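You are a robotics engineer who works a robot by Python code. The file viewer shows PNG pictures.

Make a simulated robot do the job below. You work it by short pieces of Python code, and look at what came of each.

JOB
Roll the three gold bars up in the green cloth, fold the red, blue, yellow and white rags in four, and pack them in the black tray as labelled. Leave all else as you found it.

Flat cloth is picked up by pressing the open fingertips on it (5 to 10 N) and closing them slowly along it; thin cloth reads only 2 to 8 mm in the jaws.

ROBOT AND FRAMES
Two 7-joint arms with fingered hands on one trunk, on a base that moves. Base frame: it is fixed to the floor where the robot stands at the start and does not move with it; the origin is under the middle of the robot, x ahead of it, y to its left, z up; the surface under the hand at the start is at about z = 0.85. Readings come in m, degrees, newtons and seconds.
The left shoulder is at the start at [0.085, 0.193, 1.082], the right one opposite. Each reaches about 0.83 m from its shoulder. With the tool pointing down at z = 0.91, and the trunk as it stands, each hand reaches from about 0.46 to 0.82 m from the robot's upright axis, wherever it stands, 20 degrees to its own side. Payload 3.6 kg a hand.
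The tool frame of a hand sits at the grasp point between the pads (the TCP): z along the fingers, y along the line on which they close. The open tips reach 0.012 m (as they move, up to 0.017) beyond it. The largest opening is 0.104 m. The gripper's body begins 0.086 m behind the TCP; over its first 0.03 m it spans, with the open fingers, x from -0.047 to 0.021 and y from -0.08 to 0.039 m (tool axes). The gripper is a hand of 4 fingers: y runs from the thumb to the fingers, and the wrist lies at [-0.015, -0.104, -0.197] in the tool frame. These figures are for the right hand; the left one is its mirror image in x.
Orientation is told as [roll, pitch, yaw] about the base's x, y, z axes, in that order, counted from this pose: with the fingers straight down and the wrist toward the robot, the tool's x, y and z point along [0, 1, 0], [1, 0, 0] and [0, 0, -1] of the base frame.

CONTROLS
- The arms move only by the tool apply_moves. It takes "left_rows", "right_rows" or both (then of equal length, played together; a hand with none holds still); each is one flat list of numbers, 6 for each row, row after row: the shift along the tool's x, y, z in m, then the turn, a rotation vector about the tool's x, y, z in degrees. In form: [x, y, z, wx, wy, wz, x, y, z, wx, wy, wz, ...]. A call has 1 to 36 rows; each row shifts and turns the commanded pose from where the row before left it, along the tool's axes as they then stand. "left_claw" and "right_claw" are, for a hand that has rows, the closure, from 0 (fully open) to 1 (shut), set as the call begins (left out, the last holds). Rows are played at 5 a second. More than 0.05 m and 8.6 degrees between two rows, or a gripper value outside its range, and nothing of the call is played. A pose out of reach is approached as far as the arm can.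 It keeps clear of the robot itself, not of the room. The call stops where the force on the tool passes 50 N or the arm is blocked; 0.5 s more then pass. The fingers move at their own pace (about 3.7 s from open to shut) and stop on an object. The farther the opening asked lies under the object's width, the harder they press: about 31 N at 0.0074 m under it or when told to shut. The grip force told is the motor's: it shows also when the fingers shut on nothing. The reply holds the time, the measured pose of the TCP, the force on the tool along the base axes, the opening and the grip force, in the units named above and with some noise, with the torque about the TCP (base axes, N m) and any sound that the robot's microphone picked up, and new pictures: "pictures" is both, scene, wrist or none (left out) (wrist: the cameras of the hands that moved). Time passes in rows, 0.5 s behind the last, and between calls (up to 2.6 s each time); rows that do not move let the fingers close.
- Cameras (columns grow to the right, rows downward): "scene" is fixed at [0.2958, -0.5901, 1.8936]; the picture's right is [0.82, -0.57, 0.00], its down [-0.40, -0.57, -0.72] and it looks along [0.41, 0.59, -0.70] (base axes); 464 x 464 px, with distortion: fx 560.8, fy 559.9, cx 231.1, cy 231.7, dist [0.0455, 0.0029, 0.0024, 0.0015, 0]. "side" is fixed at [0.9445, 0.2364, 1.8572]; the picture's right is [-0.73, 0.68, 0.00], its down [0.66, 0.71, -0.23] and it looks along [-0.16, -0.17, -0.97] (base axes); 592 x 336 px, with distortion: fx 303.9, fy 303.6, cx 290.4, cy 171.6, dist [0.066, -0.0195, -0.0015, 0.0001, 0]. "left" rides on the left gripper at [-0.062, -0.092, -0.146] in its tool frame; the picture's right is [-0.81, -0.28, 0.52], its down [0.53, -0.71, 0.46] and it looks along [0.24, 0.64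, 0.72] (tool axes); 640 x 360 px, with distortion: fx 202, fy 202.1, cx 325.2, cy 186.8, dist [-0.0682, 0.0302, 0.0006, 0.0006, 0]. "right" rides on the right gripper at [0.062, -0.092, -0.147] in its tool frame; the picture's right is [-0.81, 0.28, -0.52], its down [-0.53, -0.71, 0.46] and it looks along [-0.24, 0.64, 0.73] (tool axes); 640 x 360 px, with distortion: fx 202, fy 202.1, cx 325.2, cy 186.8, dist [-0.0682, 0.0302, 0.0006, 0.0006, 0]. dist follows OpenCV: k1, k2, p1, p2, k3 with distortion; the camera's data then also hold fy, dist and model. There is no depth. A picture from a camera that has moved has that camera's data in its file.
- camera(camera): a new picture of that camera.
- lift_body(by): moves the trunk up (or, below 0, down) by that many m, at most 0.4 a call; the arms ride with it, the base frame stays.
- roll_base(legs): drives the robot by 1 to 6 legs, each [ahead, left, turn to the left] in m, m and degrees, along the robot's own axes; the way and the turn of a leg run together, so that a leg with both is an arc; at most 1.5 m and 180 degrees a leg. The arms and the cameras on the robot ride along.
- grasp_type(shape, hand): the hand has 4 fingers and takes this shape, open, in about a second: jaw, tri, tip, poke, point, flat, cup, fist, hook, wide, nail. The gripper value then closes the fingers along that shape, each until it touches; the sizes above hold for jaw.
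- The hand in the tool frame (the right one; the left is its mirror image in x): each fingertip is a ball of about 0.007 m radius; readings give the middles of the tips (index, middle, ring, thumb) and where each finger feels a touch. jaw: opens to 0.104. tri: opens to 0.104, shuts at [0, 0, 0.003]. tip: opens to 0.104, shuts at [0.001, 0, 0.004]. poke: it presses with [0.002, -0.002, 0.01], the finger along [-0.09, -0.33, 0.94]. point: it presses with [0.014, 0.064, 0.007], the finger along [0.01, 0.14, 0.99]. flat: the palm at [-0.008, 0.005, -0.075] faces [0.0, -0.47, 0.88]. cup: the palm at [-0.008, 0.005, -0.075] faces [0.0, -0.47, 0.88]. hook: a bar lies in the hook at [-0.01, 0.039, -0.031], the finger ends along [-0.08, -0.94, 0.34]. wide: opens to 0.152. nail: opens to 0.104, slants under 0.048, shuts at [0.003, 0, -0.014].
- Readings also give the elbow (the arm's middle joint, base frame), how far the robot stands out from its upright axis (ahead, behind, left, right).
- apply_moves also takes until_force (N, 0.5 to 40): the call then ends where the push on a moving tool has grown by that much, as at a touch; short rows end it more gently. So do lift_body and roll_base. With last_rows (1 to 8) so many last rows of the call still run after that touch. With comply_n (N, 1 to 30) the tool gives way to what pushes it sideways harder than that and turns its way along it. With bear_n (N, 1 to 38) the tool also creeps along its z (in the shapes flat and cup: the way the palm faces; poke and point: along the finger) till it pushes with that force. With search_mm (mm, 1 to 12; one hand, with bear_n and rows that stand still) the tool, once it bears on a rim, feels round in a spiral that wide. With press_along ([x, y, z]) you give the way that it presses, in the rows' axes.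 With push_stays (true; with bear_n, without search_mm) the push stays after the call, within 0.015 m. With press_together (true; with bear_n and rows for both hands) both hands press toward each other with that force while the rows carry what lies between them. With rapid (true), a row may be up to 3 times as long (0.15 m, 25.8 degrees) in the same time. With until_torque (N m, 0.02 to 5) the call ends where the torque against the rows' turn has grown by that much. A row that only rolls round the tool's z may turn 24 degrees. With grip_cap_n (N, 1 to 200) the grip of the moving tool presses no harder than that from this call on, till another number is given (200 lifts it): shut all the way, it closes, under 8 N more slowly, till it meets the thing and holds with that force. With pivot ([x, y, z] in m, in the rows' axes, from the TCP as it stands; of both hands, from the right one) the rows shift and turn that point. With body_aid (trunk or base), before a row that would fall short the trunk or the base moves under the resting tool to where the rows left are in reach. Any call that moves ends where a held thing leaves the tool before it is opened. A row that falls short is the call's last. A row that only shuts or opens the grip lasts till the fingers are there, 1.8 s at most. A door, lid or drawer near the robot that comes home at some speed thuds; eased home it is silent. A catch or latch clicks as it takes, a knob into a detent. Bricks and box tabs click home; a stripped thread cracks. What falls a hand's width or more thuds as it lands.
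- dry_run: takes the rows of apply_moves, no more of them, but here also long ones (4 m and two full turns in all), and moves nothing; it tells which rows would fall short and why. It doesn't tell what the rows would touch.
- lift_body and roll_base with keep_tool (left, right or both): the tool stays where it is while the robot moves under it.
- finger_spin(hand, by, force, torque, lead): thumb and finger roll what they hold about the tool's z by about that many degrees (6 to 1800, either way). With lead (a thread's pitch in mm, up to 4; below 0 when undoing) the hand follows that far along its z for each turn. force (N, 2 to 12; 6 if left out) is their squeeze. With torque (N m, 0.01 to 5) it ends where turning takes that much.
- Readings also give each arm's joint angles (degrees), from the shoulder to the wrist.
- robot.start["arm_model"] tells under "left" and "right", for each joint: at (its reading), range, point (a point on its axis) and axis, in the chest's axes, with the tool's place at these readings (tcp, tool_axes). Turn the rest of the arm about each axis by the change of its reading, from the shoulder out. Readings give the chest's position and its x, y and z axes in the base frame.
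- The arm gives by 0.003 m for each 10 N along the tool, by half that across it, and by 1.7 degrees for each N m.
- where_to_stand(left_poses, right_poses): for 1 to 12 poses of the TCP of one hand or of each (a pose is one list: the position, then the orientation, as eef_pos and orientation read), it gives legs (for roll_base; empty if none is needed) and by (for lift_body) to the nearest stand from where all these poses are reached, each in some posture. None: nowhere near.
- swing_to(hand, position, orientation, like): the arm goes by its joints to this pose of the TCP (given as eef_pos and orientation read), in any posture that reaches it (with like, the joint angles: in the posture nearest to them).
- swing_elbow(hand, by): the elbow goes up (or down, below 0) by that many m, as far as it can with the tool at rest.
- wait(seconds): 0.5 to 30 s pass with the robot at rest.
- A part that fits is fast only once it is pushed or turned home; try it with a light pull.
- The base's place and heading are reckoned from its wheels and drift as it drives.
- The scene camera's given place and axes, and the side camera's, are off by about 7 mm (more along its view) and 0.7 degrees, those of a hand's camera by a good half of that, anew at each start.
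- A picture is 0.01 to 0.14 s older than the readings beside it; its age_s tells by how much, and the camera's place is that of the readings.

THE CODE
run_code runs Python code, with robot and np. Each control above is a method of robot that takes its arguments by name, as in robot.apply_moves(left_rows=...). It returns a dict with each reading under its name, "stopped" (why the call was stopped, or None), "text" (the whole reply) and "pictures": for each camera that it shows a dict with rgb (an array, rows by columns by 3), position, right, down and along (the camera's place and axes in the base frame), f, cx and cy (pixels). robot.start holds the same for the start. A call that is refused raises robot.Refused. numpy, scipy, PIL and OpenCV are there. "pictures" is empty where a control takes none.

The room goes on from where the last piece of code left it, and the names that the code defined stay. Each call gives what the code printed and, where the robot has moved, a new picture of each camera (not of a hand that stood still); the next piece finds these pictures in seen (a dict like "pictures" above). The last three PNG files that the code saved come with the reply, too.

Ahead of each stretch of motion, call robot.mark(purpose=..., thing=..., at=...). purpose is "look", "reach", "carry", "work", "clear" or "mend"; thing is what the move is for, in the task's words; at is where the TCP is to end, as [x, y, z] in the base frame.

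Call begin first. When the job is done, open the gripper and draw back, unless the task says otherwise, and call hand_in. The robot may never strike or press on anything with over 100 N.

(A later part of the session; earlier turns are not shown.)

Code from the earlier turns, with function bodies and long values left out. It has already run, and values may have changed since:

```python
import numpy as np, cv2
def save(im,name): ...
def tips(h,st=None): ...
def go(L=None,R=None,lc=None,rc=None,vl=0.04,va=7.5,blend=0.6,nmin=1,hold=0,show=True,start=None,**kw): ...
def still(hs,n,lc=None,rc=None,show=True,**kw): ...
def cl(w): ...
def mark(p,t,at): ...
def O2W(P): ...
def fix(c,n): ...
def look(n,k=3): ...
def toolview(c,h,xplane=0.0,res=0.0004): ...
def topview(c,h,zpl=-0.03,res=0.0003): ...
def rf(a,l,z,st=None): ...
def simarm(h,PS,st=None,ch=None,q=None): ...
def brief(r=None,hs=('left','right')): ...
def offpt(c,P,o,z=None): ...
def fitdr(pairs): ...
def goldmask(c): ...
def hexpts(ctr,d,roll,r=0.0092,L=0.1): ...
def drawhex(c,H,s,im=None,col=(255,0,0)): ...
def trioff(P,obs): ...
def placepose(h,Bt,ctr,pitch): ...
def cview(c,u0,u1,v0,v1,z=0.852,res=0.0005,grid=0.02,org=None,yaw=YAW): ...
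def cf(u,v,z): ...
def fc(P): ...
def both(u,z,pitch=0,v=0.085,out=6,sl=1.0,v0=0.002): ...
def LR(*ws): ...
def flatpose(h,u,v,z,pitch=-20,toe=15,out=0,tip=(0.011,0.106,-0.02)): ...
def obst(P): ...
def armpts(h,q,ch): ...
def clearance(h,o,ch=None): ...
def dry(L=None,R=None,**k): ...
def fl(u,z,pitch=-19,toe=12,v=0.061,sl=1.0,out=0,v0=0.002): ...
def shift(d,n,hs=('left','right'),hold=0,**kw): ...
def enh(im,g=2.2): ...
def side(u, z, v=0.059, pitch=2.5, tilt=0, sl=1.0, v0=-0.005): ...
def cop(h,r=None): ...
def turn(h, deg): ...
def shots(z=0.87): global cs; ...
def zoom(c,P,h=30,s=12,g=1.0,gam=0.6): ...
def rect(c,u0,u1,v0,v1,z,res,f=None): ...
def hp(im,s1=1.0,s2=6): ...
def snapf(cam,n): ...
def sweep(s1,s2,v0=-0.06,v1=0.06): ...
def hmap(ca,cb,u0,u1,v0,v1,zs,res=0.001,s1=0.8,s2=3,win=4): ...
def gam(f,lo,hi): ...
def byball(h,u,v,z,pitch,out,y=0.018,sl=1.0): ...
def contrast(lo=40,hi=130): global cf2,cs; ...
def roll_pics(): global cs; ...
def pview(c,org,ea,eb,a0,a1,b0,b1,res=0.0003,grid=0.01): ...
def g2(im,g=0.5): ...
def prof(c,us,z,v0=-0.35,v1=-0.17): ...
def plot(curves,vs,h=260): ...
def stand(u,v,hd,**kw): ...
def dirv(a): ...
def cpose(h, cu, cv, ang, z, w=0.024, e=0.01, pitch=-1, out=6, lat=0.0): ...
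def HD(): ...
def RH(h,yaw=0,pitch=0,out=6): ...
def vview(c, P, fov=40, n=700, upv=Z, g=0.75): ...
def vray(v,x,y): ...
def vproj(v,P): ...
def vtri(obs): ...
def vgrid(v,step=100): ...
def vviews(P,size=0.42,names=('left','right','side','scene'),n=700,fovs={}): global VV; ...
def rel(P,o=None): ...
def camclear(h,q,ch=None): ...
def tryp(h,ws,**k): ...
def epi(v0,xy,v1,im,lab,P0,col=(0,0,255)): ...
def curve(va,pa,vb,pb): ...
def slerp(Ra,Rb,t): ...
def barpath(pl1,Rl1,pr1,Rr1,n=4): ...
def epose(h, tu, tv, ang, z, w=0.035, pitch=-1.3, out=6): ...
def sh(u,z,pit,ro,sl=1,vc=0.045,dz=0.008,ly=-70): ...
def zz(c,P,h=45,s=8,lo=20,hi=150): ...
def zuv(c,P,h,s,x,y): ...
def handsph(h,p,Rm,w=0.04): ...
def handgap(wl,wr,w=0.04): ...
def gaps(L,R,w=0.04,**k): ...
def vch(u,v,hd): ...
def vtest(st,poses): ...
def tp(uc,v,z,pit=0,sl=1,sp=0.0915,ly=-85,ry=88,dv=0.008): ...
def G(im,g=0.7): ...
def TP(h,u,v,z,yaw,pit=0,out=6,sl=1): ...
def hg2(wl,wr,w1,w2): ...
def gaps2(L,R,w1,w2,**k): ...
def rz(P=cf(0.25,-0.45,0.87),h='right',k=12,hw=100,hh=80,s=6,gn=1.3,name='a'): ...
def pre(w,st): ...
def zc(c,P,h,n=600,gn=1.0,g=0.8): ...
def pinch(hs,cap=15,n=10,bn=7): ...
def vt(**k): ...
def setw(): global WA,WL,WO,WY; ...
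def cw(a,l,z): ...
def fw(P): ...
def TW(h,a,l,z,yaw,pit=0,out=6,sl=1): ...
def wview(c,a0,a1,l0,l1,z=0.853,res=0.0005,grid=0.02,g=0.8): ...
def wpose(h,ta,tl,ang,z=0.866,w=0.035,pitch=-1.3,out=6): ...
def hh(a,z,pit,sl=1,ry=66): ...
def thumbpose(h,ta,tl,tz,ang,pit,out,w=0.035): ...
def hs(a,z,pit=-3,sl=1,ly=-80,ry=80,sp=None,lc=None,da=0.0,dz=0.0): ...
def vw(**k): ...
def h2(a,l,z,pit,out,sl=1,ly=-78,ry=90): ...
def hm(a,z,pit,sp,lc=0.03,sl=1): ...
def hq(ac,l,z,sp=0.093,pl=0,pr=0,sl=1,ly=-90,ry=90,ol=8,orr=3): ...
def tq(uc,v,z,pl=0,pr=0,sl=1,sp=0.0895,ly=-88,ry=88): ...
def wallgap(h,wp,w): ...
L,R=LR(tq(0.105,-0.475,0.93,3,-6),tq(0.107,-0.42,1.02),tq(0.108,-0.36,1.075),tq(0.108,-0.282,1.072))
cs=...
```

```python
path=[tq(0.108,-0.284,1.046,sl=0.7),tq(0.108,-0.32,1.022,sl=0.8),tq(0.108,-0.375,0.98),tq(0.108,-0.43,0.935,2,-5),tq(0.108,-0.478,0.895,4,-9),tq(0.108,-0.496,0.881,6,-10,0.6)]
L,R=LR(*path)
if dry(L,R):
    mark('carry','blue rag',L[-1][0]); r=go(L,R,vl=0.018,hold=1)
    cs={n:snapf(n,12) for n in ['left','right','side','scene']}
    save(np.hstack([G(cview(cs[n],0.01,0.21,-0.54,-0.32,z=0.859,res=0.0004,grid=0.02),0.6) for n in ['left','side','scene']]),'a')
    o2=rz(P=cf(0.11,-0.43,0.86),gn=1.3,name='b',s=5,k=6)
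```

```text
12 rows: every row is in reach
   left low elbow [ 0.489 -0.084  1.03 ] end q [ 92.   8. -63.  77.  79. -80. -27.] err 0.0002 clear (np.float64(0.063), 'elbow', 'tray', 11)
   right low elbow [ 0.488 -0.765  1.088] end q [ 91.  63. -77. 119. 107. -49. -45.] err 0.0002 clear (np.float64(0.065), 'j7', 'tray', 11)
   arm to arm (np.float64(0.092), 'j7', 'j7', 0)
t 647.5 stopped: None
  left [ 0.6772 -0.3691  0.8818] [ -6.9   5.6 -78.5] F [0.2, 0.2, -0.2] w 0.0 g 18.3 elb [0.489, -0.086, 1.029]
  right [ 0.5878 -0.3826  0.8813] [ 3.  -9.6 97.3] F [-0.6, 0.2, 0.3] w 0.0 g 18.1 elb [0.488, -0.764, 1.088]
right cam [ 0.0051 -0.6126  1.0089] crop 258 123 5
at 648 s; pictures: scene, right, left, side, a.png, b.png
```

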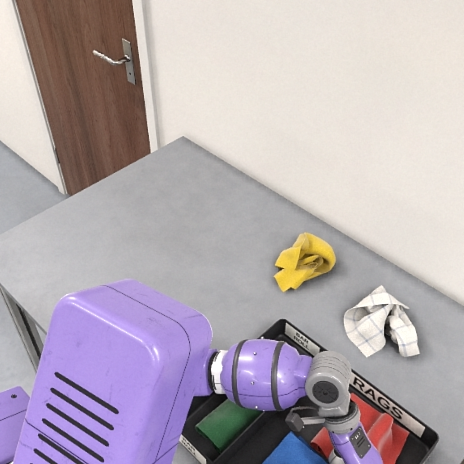

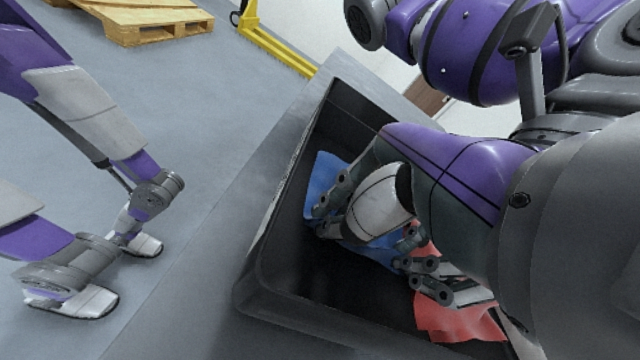

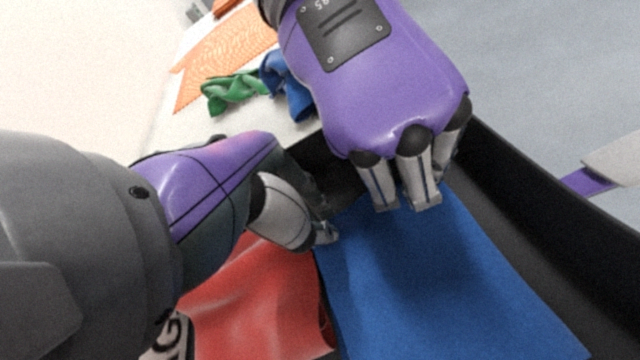

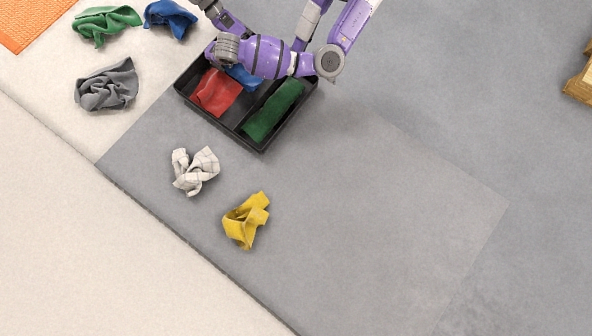

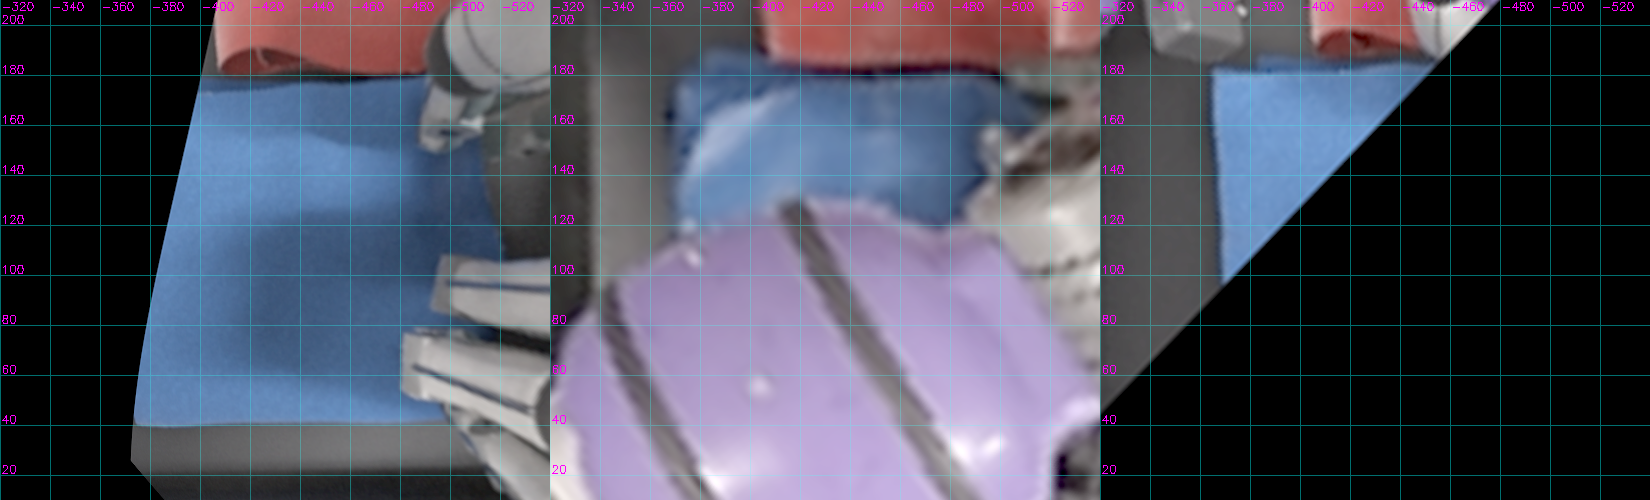

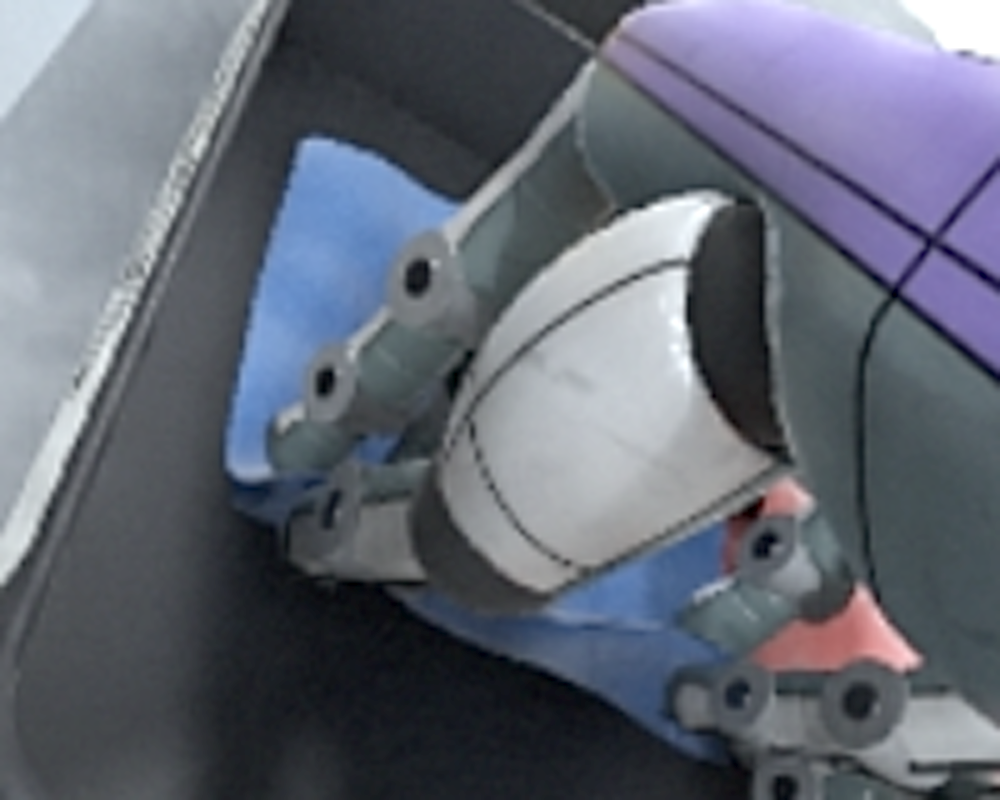

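```python
mark('clear','blue rag',cf(0.15,-0.49,1.0))
r=still(('left','right'),4,lc=cl(0.026),rc=cl(0.026),show=False)
a,b=tq(0.108,-0.502,0.887,5,-9,0.5),tq(0.108,-0.503,0.925,3,-6,0.8)
L=[a[0],b[0],TP('left',0.19,-0.40,1.0,-70,-3,7)]; R=[a[1],b[1],TP('right',0.075,-0.53,1.0,70,-3,4)]
print(wallgap('right',a[1],0.026),wallgap('left',a[0],0.026),min(gaps2(L,R,0.03,0.03)))
if dry(L,R):
    r=go(L,R,vl=0.025,hold=1)
    cs={n:snapf(n,12) for n in ['left','right','side','scene']}
    save(np.hstack([G(cview(cs[n],0.01,0.35,-0.58,-0.32,z=0.859,res=0.0005,grid=0.02),0.6) for n in ['left','right','side']]),'a')
    P=cf(0.52,-0.10,0.87)
    save(np.hstack([zc(cs['scene'],P,42,750),zc(cs['side'],P,36,750)]),'b')
```

```text
{'div': 0.135, 'right': 0.017, 'near': 0.028, 'far': 0.227} {'div': 0.139, 'right': 0.014, 'near': 0.118, 'far': 0.133} 0.019
8 rows: every row is in reach
   left low elbow [ 0.489 -0.086  1.029] end q [ 95.  24. -49.  91.  84. -82. -14.] err 0.0001 clear (np.float64(0.062), 'elbow', 'tray', 0)
   right low elbow [ 0.488 -0.764  1.088] end q [107.  69. -71. 126. 104. -61. -13.] err 0.0001 clear (np.float64(0.067), 'j7', 'tray', 0)
   arm to arm (np.float64(0.1), 'j7', 'j7', 0)
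t 651.9 stopped: None
  left [ 0.6977 -0.2676  1.0004] [ -7.1  -2.7 -60.8] F [0.5, 0.2, -0.5] w 0.0283 g 0.1 elb [0.466, 0.003, 1.062]
  right [ 0.605  -0.415   0.9992] [ 4.1 -3.5 79.3] F [-0.6, 0.1, 0.3] w 0.0276 g 0.0 elb [0.475, -0.785, 1.142]
at 652 s; pictures: scene, right, left, side, a.png, b.png
```

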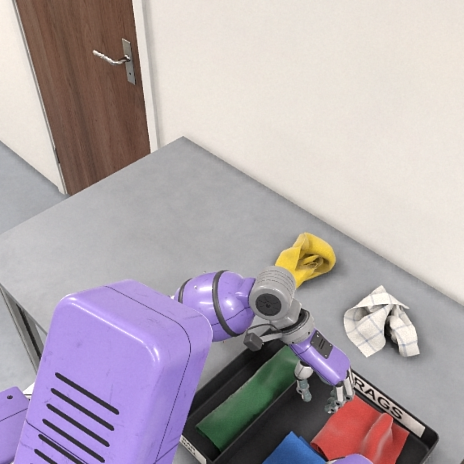

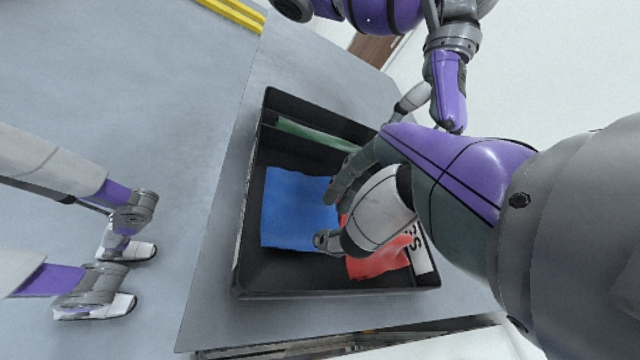

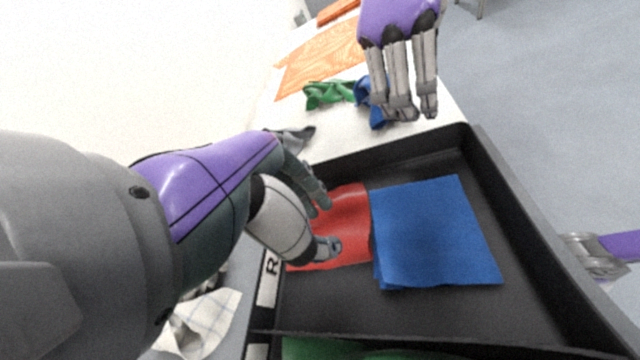

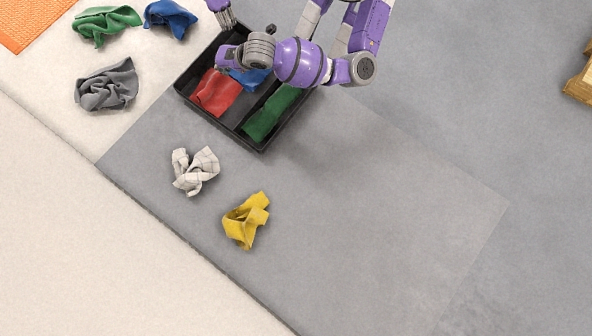

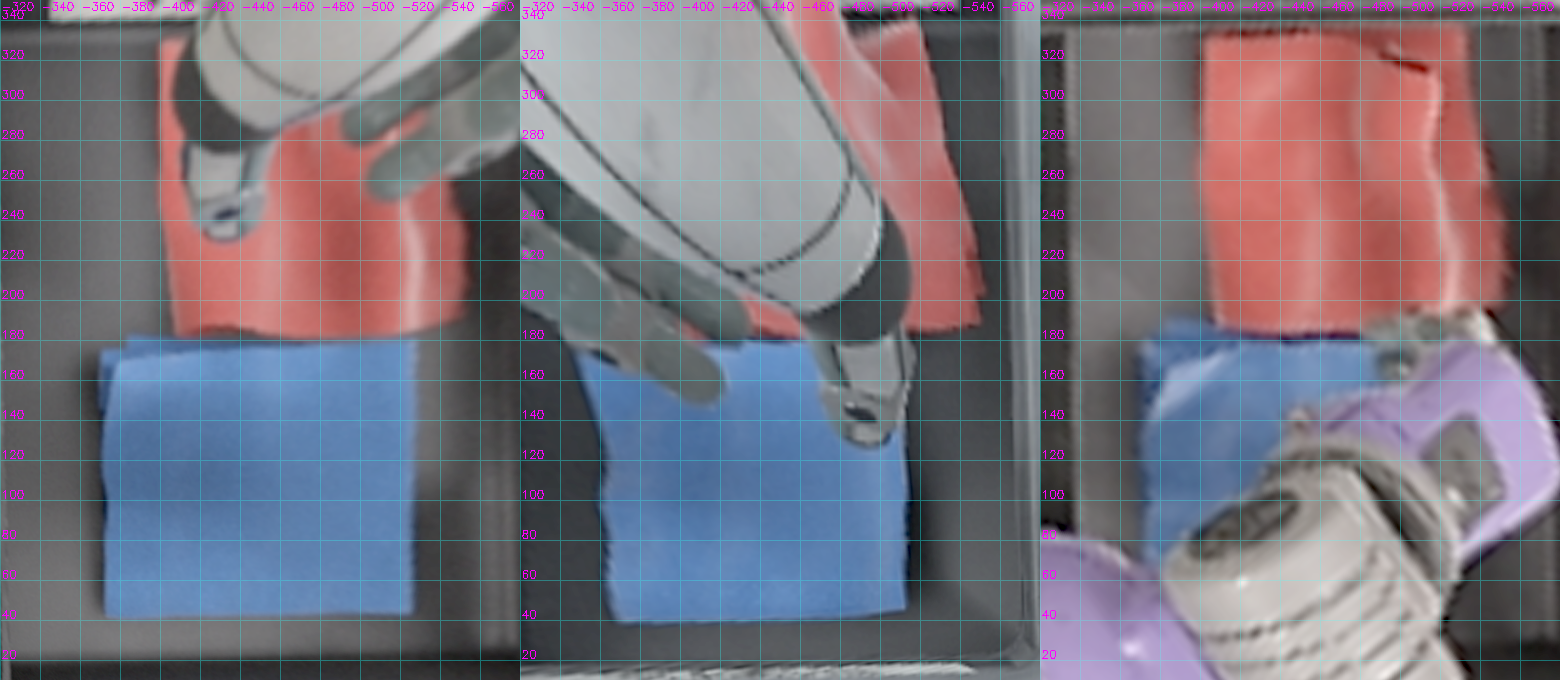

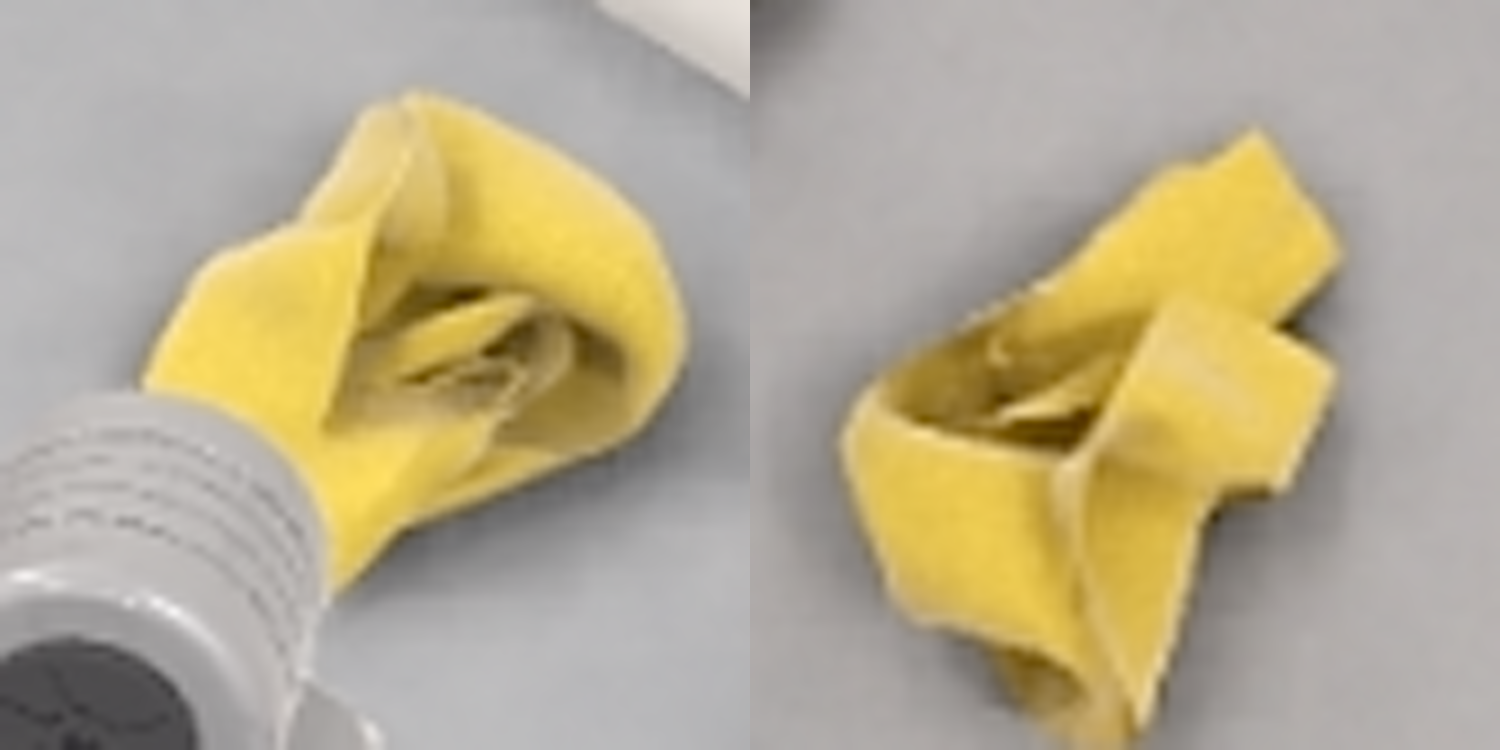

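```python
stY=(-0.18,-0.06,0)
hl=TP('left',0.43,0.045,1.0,-40,-6,6); hr=TP('right',0.43,-0.215,1.0,42,-6,6)
print(vtest(stY,{'left':[hl],'right':[hr]}))
L=[pre(hl,stY)]; R=[pre(hr,stY)]
print(fc(L[0][0]),fc(R[0][0]),min(gaps2(L,R,0.035,0.035)))
if dry(L,R):
    mark('reach','yellow rag',hl[0]); r=go(L,R,lc=cl(0.035),rc=cl(0.035),show=False)
    r=stand(*stY)
    cs={n:snapf(n,16) for n in ['left','right','side','scene']}
    vviews(cf(0.52,-0.095,0.875),size=0.24,n=700)
    ims=[vgrid(VV[k]) for k in ['scene','side','left','right']]
    save(np.vstack([np.hstack(ims[:2]),np.hstack(ims[2:])]),'a')
```

```text
{'left': ('err 0.000/0', 'cam', np.float64(0.063), (np.float64(0.157), 'elbow', 'table', 0), array([ 93.,  37., -45.,  90.,  72., -73.,   2.])), 'right': ('err 0.000/0', 'cam', np.float64(0.068), (np.float64(0.167), 'elbow', 'tray', 0), array([110.,  48., -73.,  87.,  93., -58.,  -5.]))}
[ 0.2719 -0.276   1.    ] [ 0.2814 -0.5358  1.    ] 0.076
9 rows: every row is in reach
   left low elbow [0.454 0.019 1.062] end q [ 93.  37. -45.  90.  72. -74.   2.] err 0.0001 clear (np.float64(0.124), 'elbow', 'tray', 0)
   right low elbow [ 0.535 -0.726  1.135] end q [110.  48. -73.  87.  94. -58.  -5.] err 0.0002 clear (np.float64(0.191), 'j7', 'tray', 7)
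   arm to arm (np.float64(0.229), 'cam', 'j7', 0)
t 657.8 stopped: None
  left [0.8598 0.2126 1.0005] [ -5.9  -6.  -30.5] F [0.8, 0.0, -0.3] w 0.0361 g 0.0 elb [0.529, 0.414, 1.065]
  right [ 0.9031 -0.0437  1.    ] [ 6.  -5.8 51.8] F [-0.5, 0.2, 0.2] w 0.0366 g 0.2 elb [0.638, -0.348, 1.135]
[0.2742, 0.0067, 9.2] [0.3294, 0.0125, 1.1687]
at 658 s; pictures: scene, right, left, side, a.png
```

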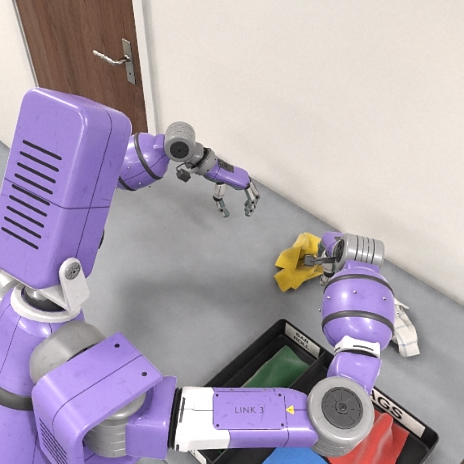

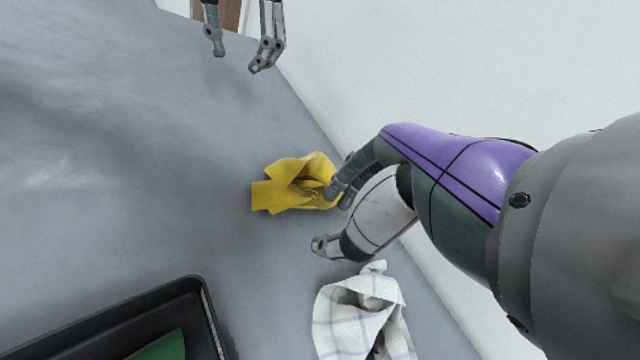

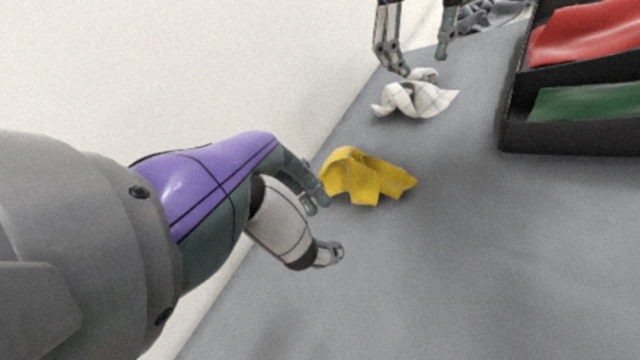

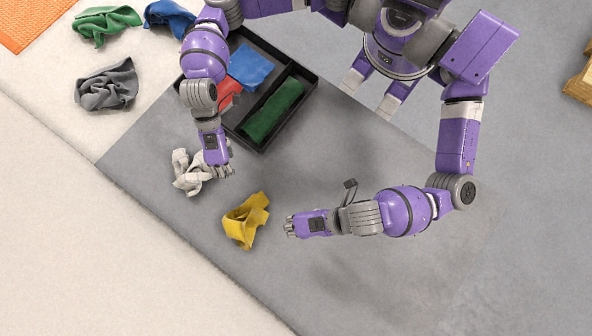

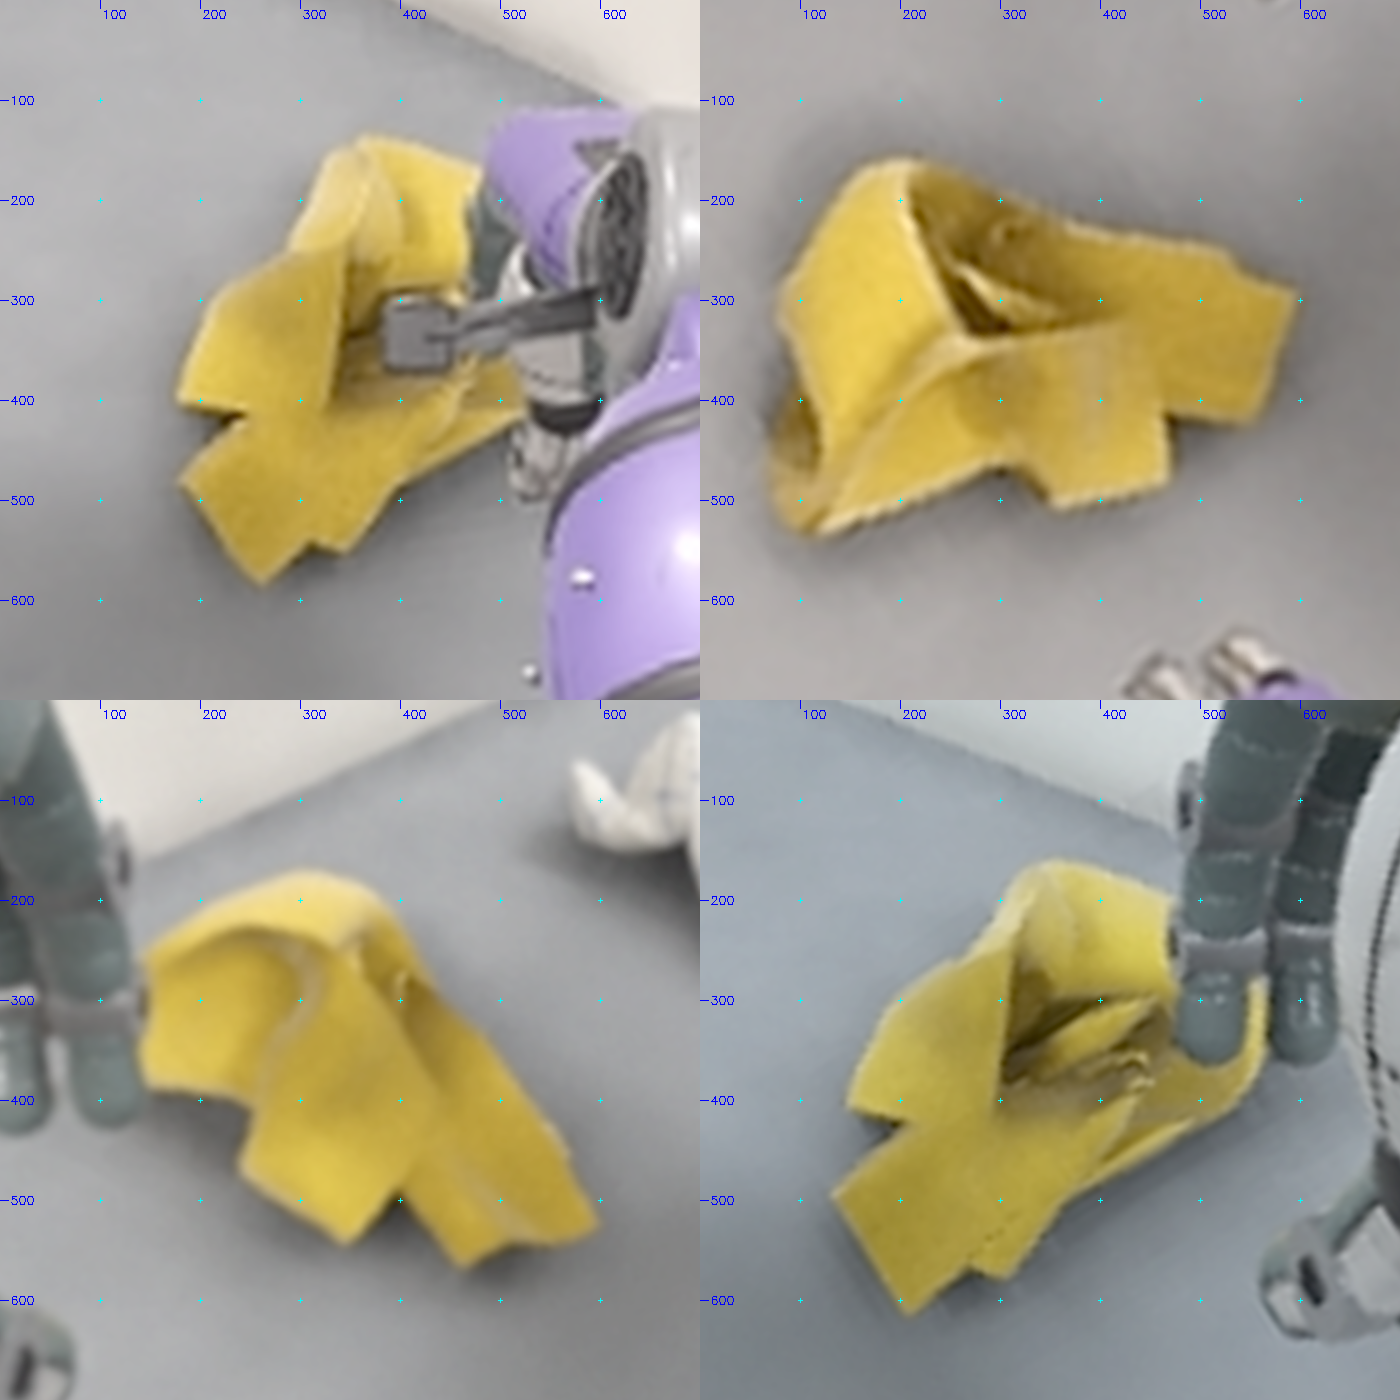

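```python
F=dict(P1=dict(scene=(262,585),side=(597,290),left=(600,523),right=(208,615)),
P2=dict(scene=(180,483),side=(555,422),left=(465,570),right=(131,495)),
P3=dict(scene=(177,402),side=(470,483),left=(347,545),right=(146,405)),
P4=dict(side=(355,505),left=(240,470),scene=(213,290),right=(190,305)),
P5=dict(side=(435,325),scene=(328,420),right=(297,420)),
P6=dict(scene=(345,553),right=(305,578),side=(525,250)),
P7=dict(scene=(345,243),right=(307,243),side=(265,342),left=(345,255)),
P8=dict(side=(118,535),left=(145,385)),
ridge=dict(left=(515,540),side=(575,362)))
for k,v in F.items(): print(k,vt(**v))
o=rz(P=cf(0.50,-0.095,0.87),hw=55,hh=42,s=12,gn=1.3,k=30); o2=rz(P=cf(0.51,-0.095,0.87),h='left',hw=55,hh=42,s=12,gn=1.1,k=30,name='b')
```

```text
P1 (array([ 0.429, -0.12 ,  0.853]), [0.004, 0.006, 0.0035, 0.007])
P2 (array([ 0.443, -0.073,  0.858]), [0.0059, 0.005, 0.0048, 0.0066])
P3 (array([ 0.473, -0.051,  0.859]), [0.0049, 0.0048, 0.0042, 0.0064])
P4 (array([ 0.511, -0.038,  0.872]), [0.0067, 0.0056, 0.0057, 0.0075])
P5 (array([ 0.489, -0.104,  0.873]), [0.0022, 0.0033, 0.0054])
P6 (array([ 0.457, -0.134,  0.853]), [0.0034, 0.0069, 0.0035])
P7 (array([ 0.53 , -0.087,  0.915]), [0.0014, 0.0142, 0.0179, 0.0108])
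P8 (array([ 0.596, -0.042,  0.828]), [0.0103, 0.0103])
ridge (array([ 0.441, -0.098,  0.846]), [0.0002, 0.0002])
right cam [ 0.3163 -0.2524  1.1376] crop 236 143 12
left cam [0.3148 0.0795 1.1405] crop 309 133 12
at 658 s; pictures: a.png, b.png
```

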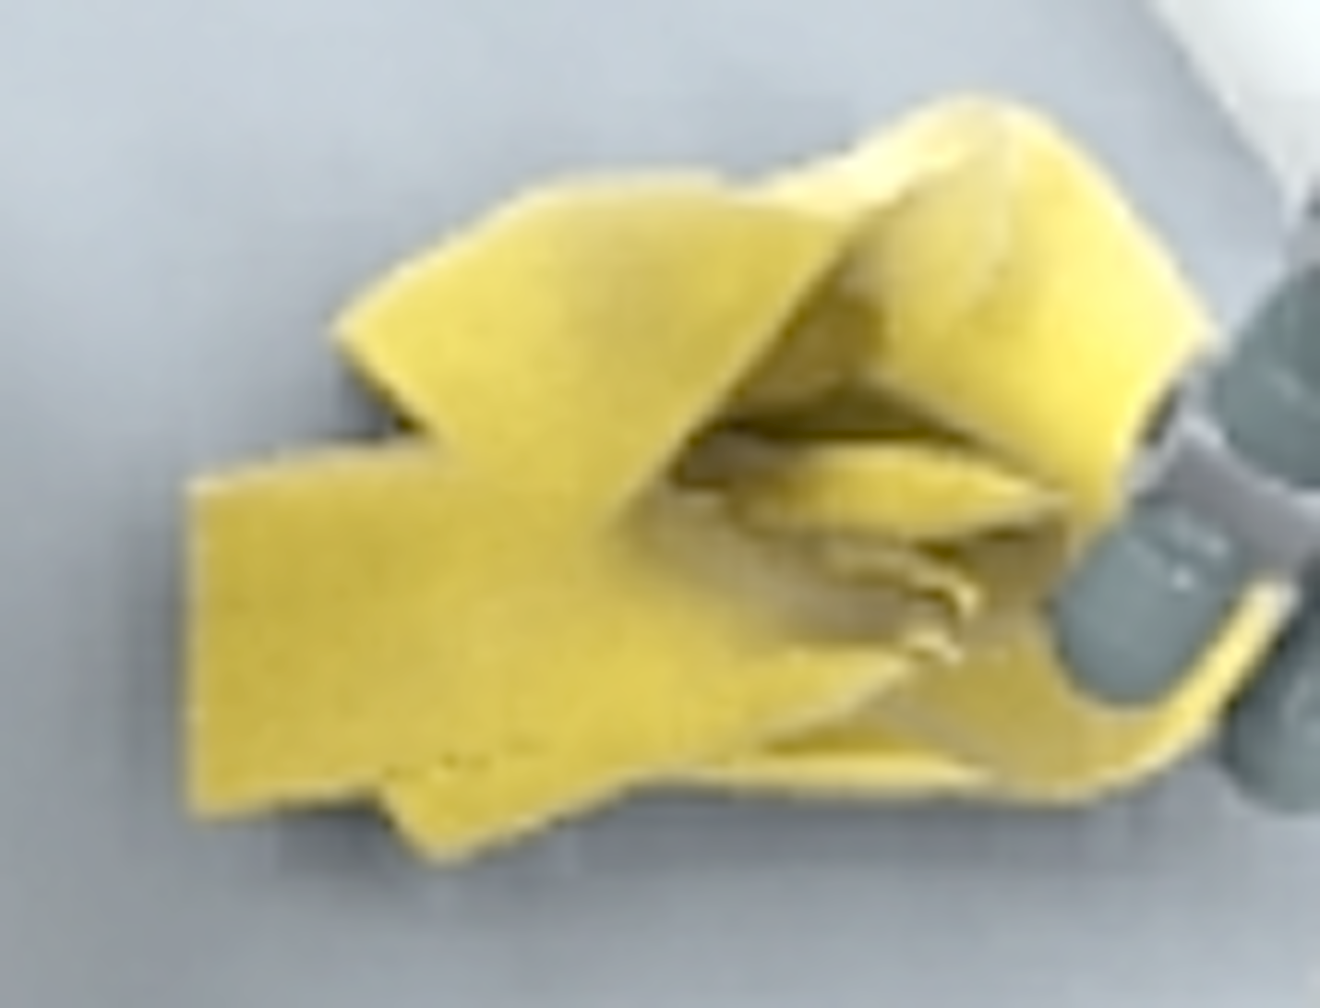

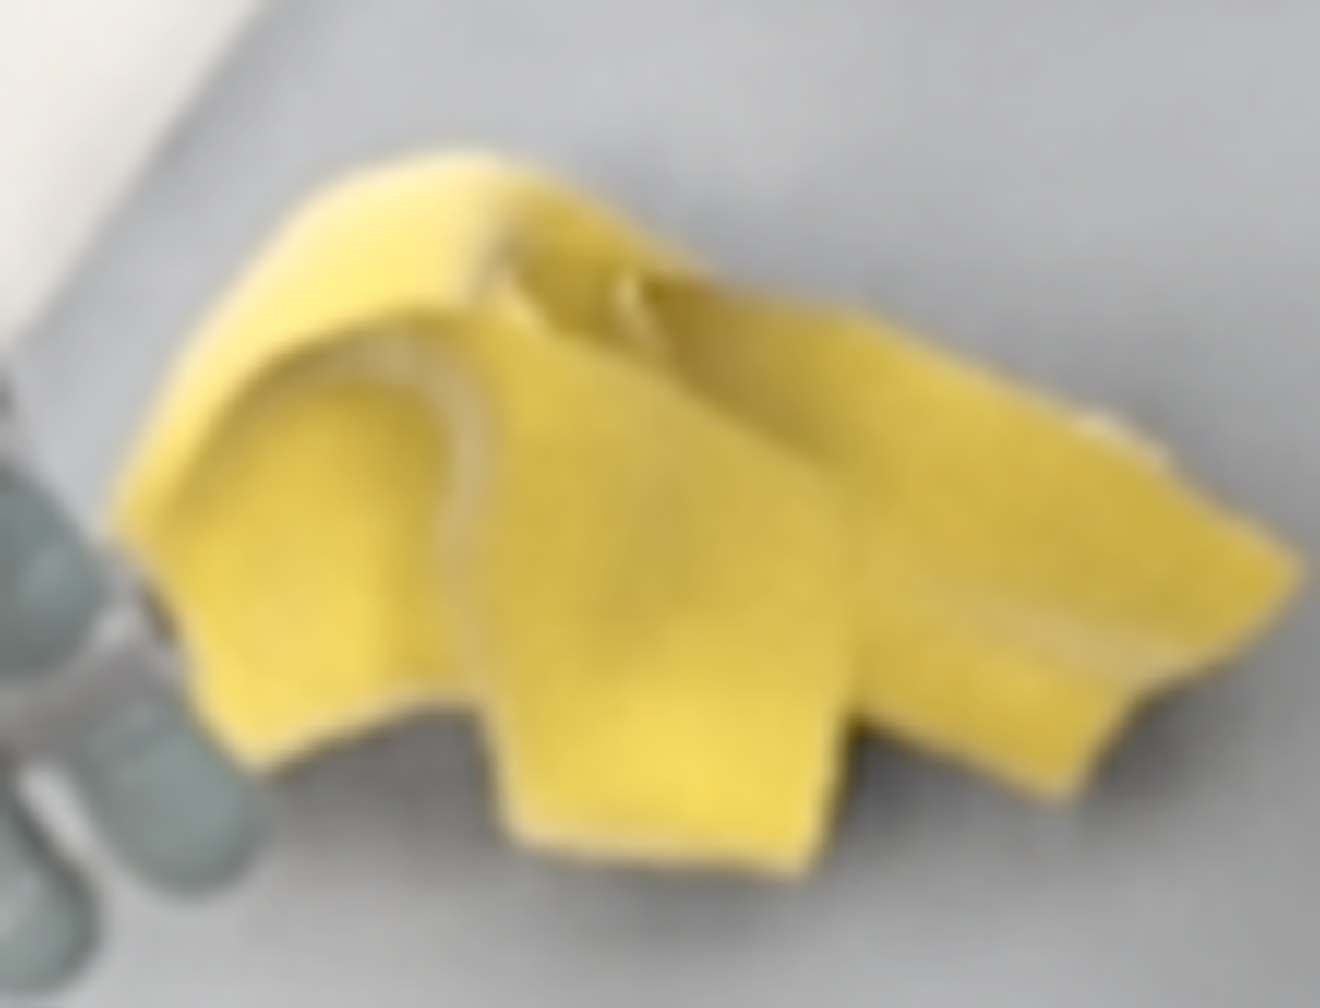

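```python
for k in ('P1','P2','P3'): print(k,vt(left=F[k]['left'],right=F[k]['right']))
setw()
pr=epose('right',0.4365,-0.112,70,0.8665,out=4)
R=[TP('right',0.435,-0.14,0.95,62,-3,5),(pr[0]+[0,0,0.04],pr[1],1)]
L=[TP('left',0.36,0.12,1.0,-20,-4,10)]
print(vtest(stY,{'right':[pr]}),min(gaps2(L,R,0.035,0.035)))
if dry(L,R):
    mark('reach','yellow rag',pr[0]); r=go(L,R,vl=0.03)
    c=snapf('right',12); im=G(cview(c,0.40,0.52,-0.17,-0.02,z=0.854,res=0.0002,grid=0.01),0.8)
    for p in tips('right'):
        u,v,_=fc(p); cv2.circle(im,(int((-0.02-v)/0.0002),int((0.52-u)/0.0002)),35,(255,0,0),1)
    save(im,'a')
```

```text
P1 (array([ 0.423, -0.117,  0.856]), [0.0008, 0.0008])
P2 (array([ 0.437, -0.07 ,  0.86 ]), [0.0001, 0.0001])
P3 (array([ 0.466, -0.048,  0.862]), [0.0002, 0.0002])
{'right': ('err 0.000/0', 'cam', np.float64(0.041), (np.float64(0.082), 'cam', 'tray', 0), array([102.,  22., -76.,  58., 101., -60., -42.]))} 0.151
8 rows: every row is in reach
   left low elbow [0.489 0.447 1.061] end q [ 84.  55. -40. 112.  69. -74.  27.] err 0.0001 clear (np.float64(0.154), 'elbow', 'table', 3)
   right low elbow [ 0.683 -0.215  1.098] end q [106.  22. -75.  59. 101. -63. -39.] err 0.0002 clear (np.float64(0.115), 'bulb', 'tray', 7)
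   arm to arm (np.float64(0.266), 'cam', 'cam', 6)
t 659.9 stopped: None
  left [0.7808 0.2744 1.0003] [-10.2  -4.1 -10.8] F [0.8, 0.3, -0.3] w 0.0361 g 0.0 elb [0.445, 0.475, 1.064]
  right [0.8988 0.0816 0.9059] [ 3.9 -1.3 79.4] F [-0.7, 0.0, 0.2] w 0.0366 g 0.2 elb [0.683, -0.214, 1.097]
at 660 s; pictures: scene, right, left, side, a.png
```

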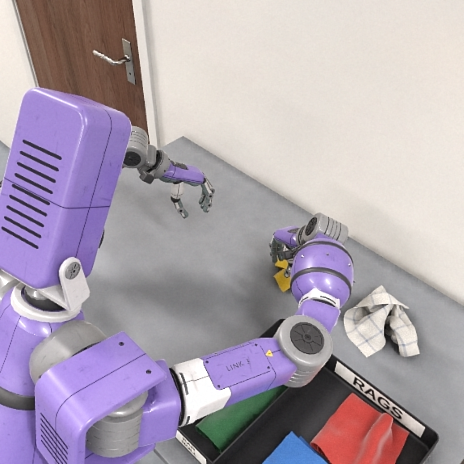

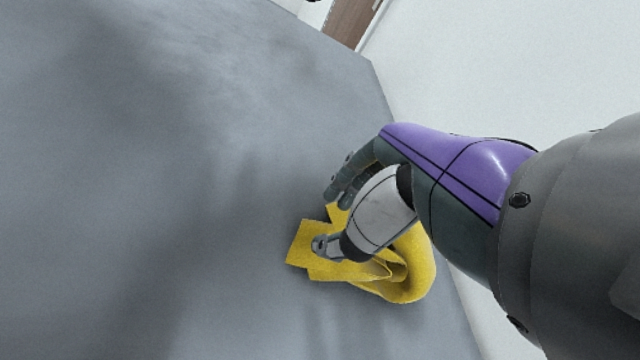

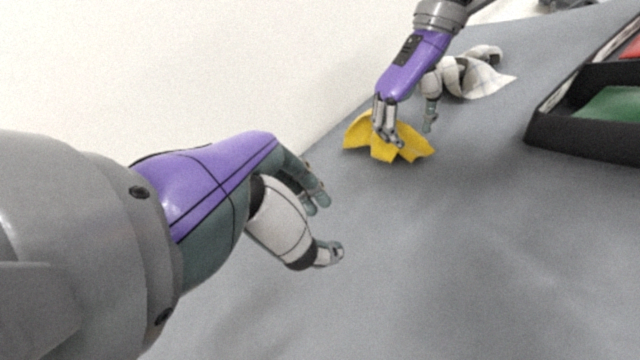

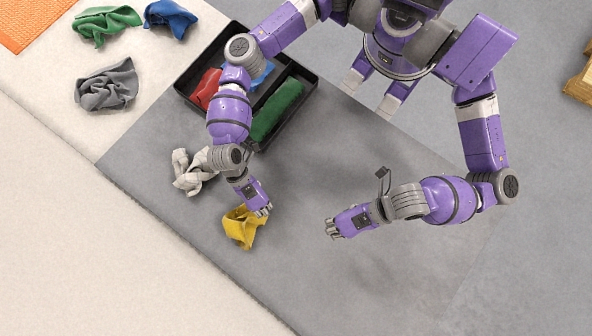

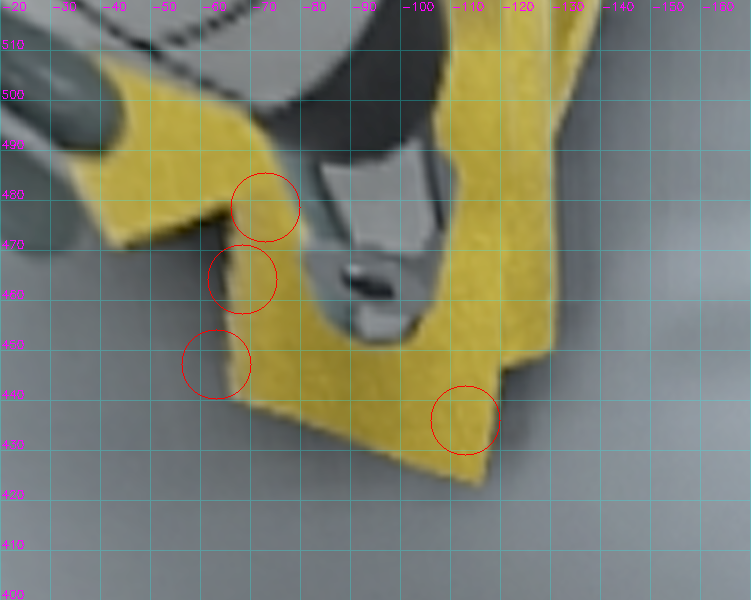

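```python
brief()
```

```text
t 659.9 stopped: None
  left [0.7808 0.2744 1.0003] [-10.2  -4.1 -10.8] F [0.8, 0.3, -0.3] w 0.0361 g 0.0 elb [0.445, 0.475, 1.064]
  right [0.8988 0.0816 0.9059] [ 3.9 -1.3 79.4] F [-0.7, 0.0, 0.2] w 0.0366 g 0.2 elb [0.683, -0.214, 1.097]
at 660 s; pictures: none, as the robot has not moved
```

```python
cs={k:snapf(k,6) for k in ('left','right','side','scene')}
save(np.hstack([G(cview(cs['scene'],0.36,0.70,-0.22,0.08,z=0.86,res=0.0005),0.8),G(cview(cs['side'],0.36,0.70,-0.22,0.08,z=0.86,res=0.0005),0.8)]),'a')
rz(cf(0.44,-0.10,0.856),'right',k=8,hw=110,hh=90,s=5,gn=1.0,name='b')
save(np.hstack([cv2.resize(cs['scene']['rgb'],(696,696)),cv2.resize(cs['side']['rgb'],(1226,696))]),'c')
print(fc(tips('right')))
```

```text
right cam [ 0.3626 -0.1635  1.0503] crop 191 157 5
[[ 0.4471 -0.0633  0.9027]
 [ 0.4641 -0.0686  0.9018]
 [ 0.4785 -0.0732  0.9034]
 [ 0.436  -0.1131  0.9023]]
at 660 s; pictures: a.png, b.png, c.png
```

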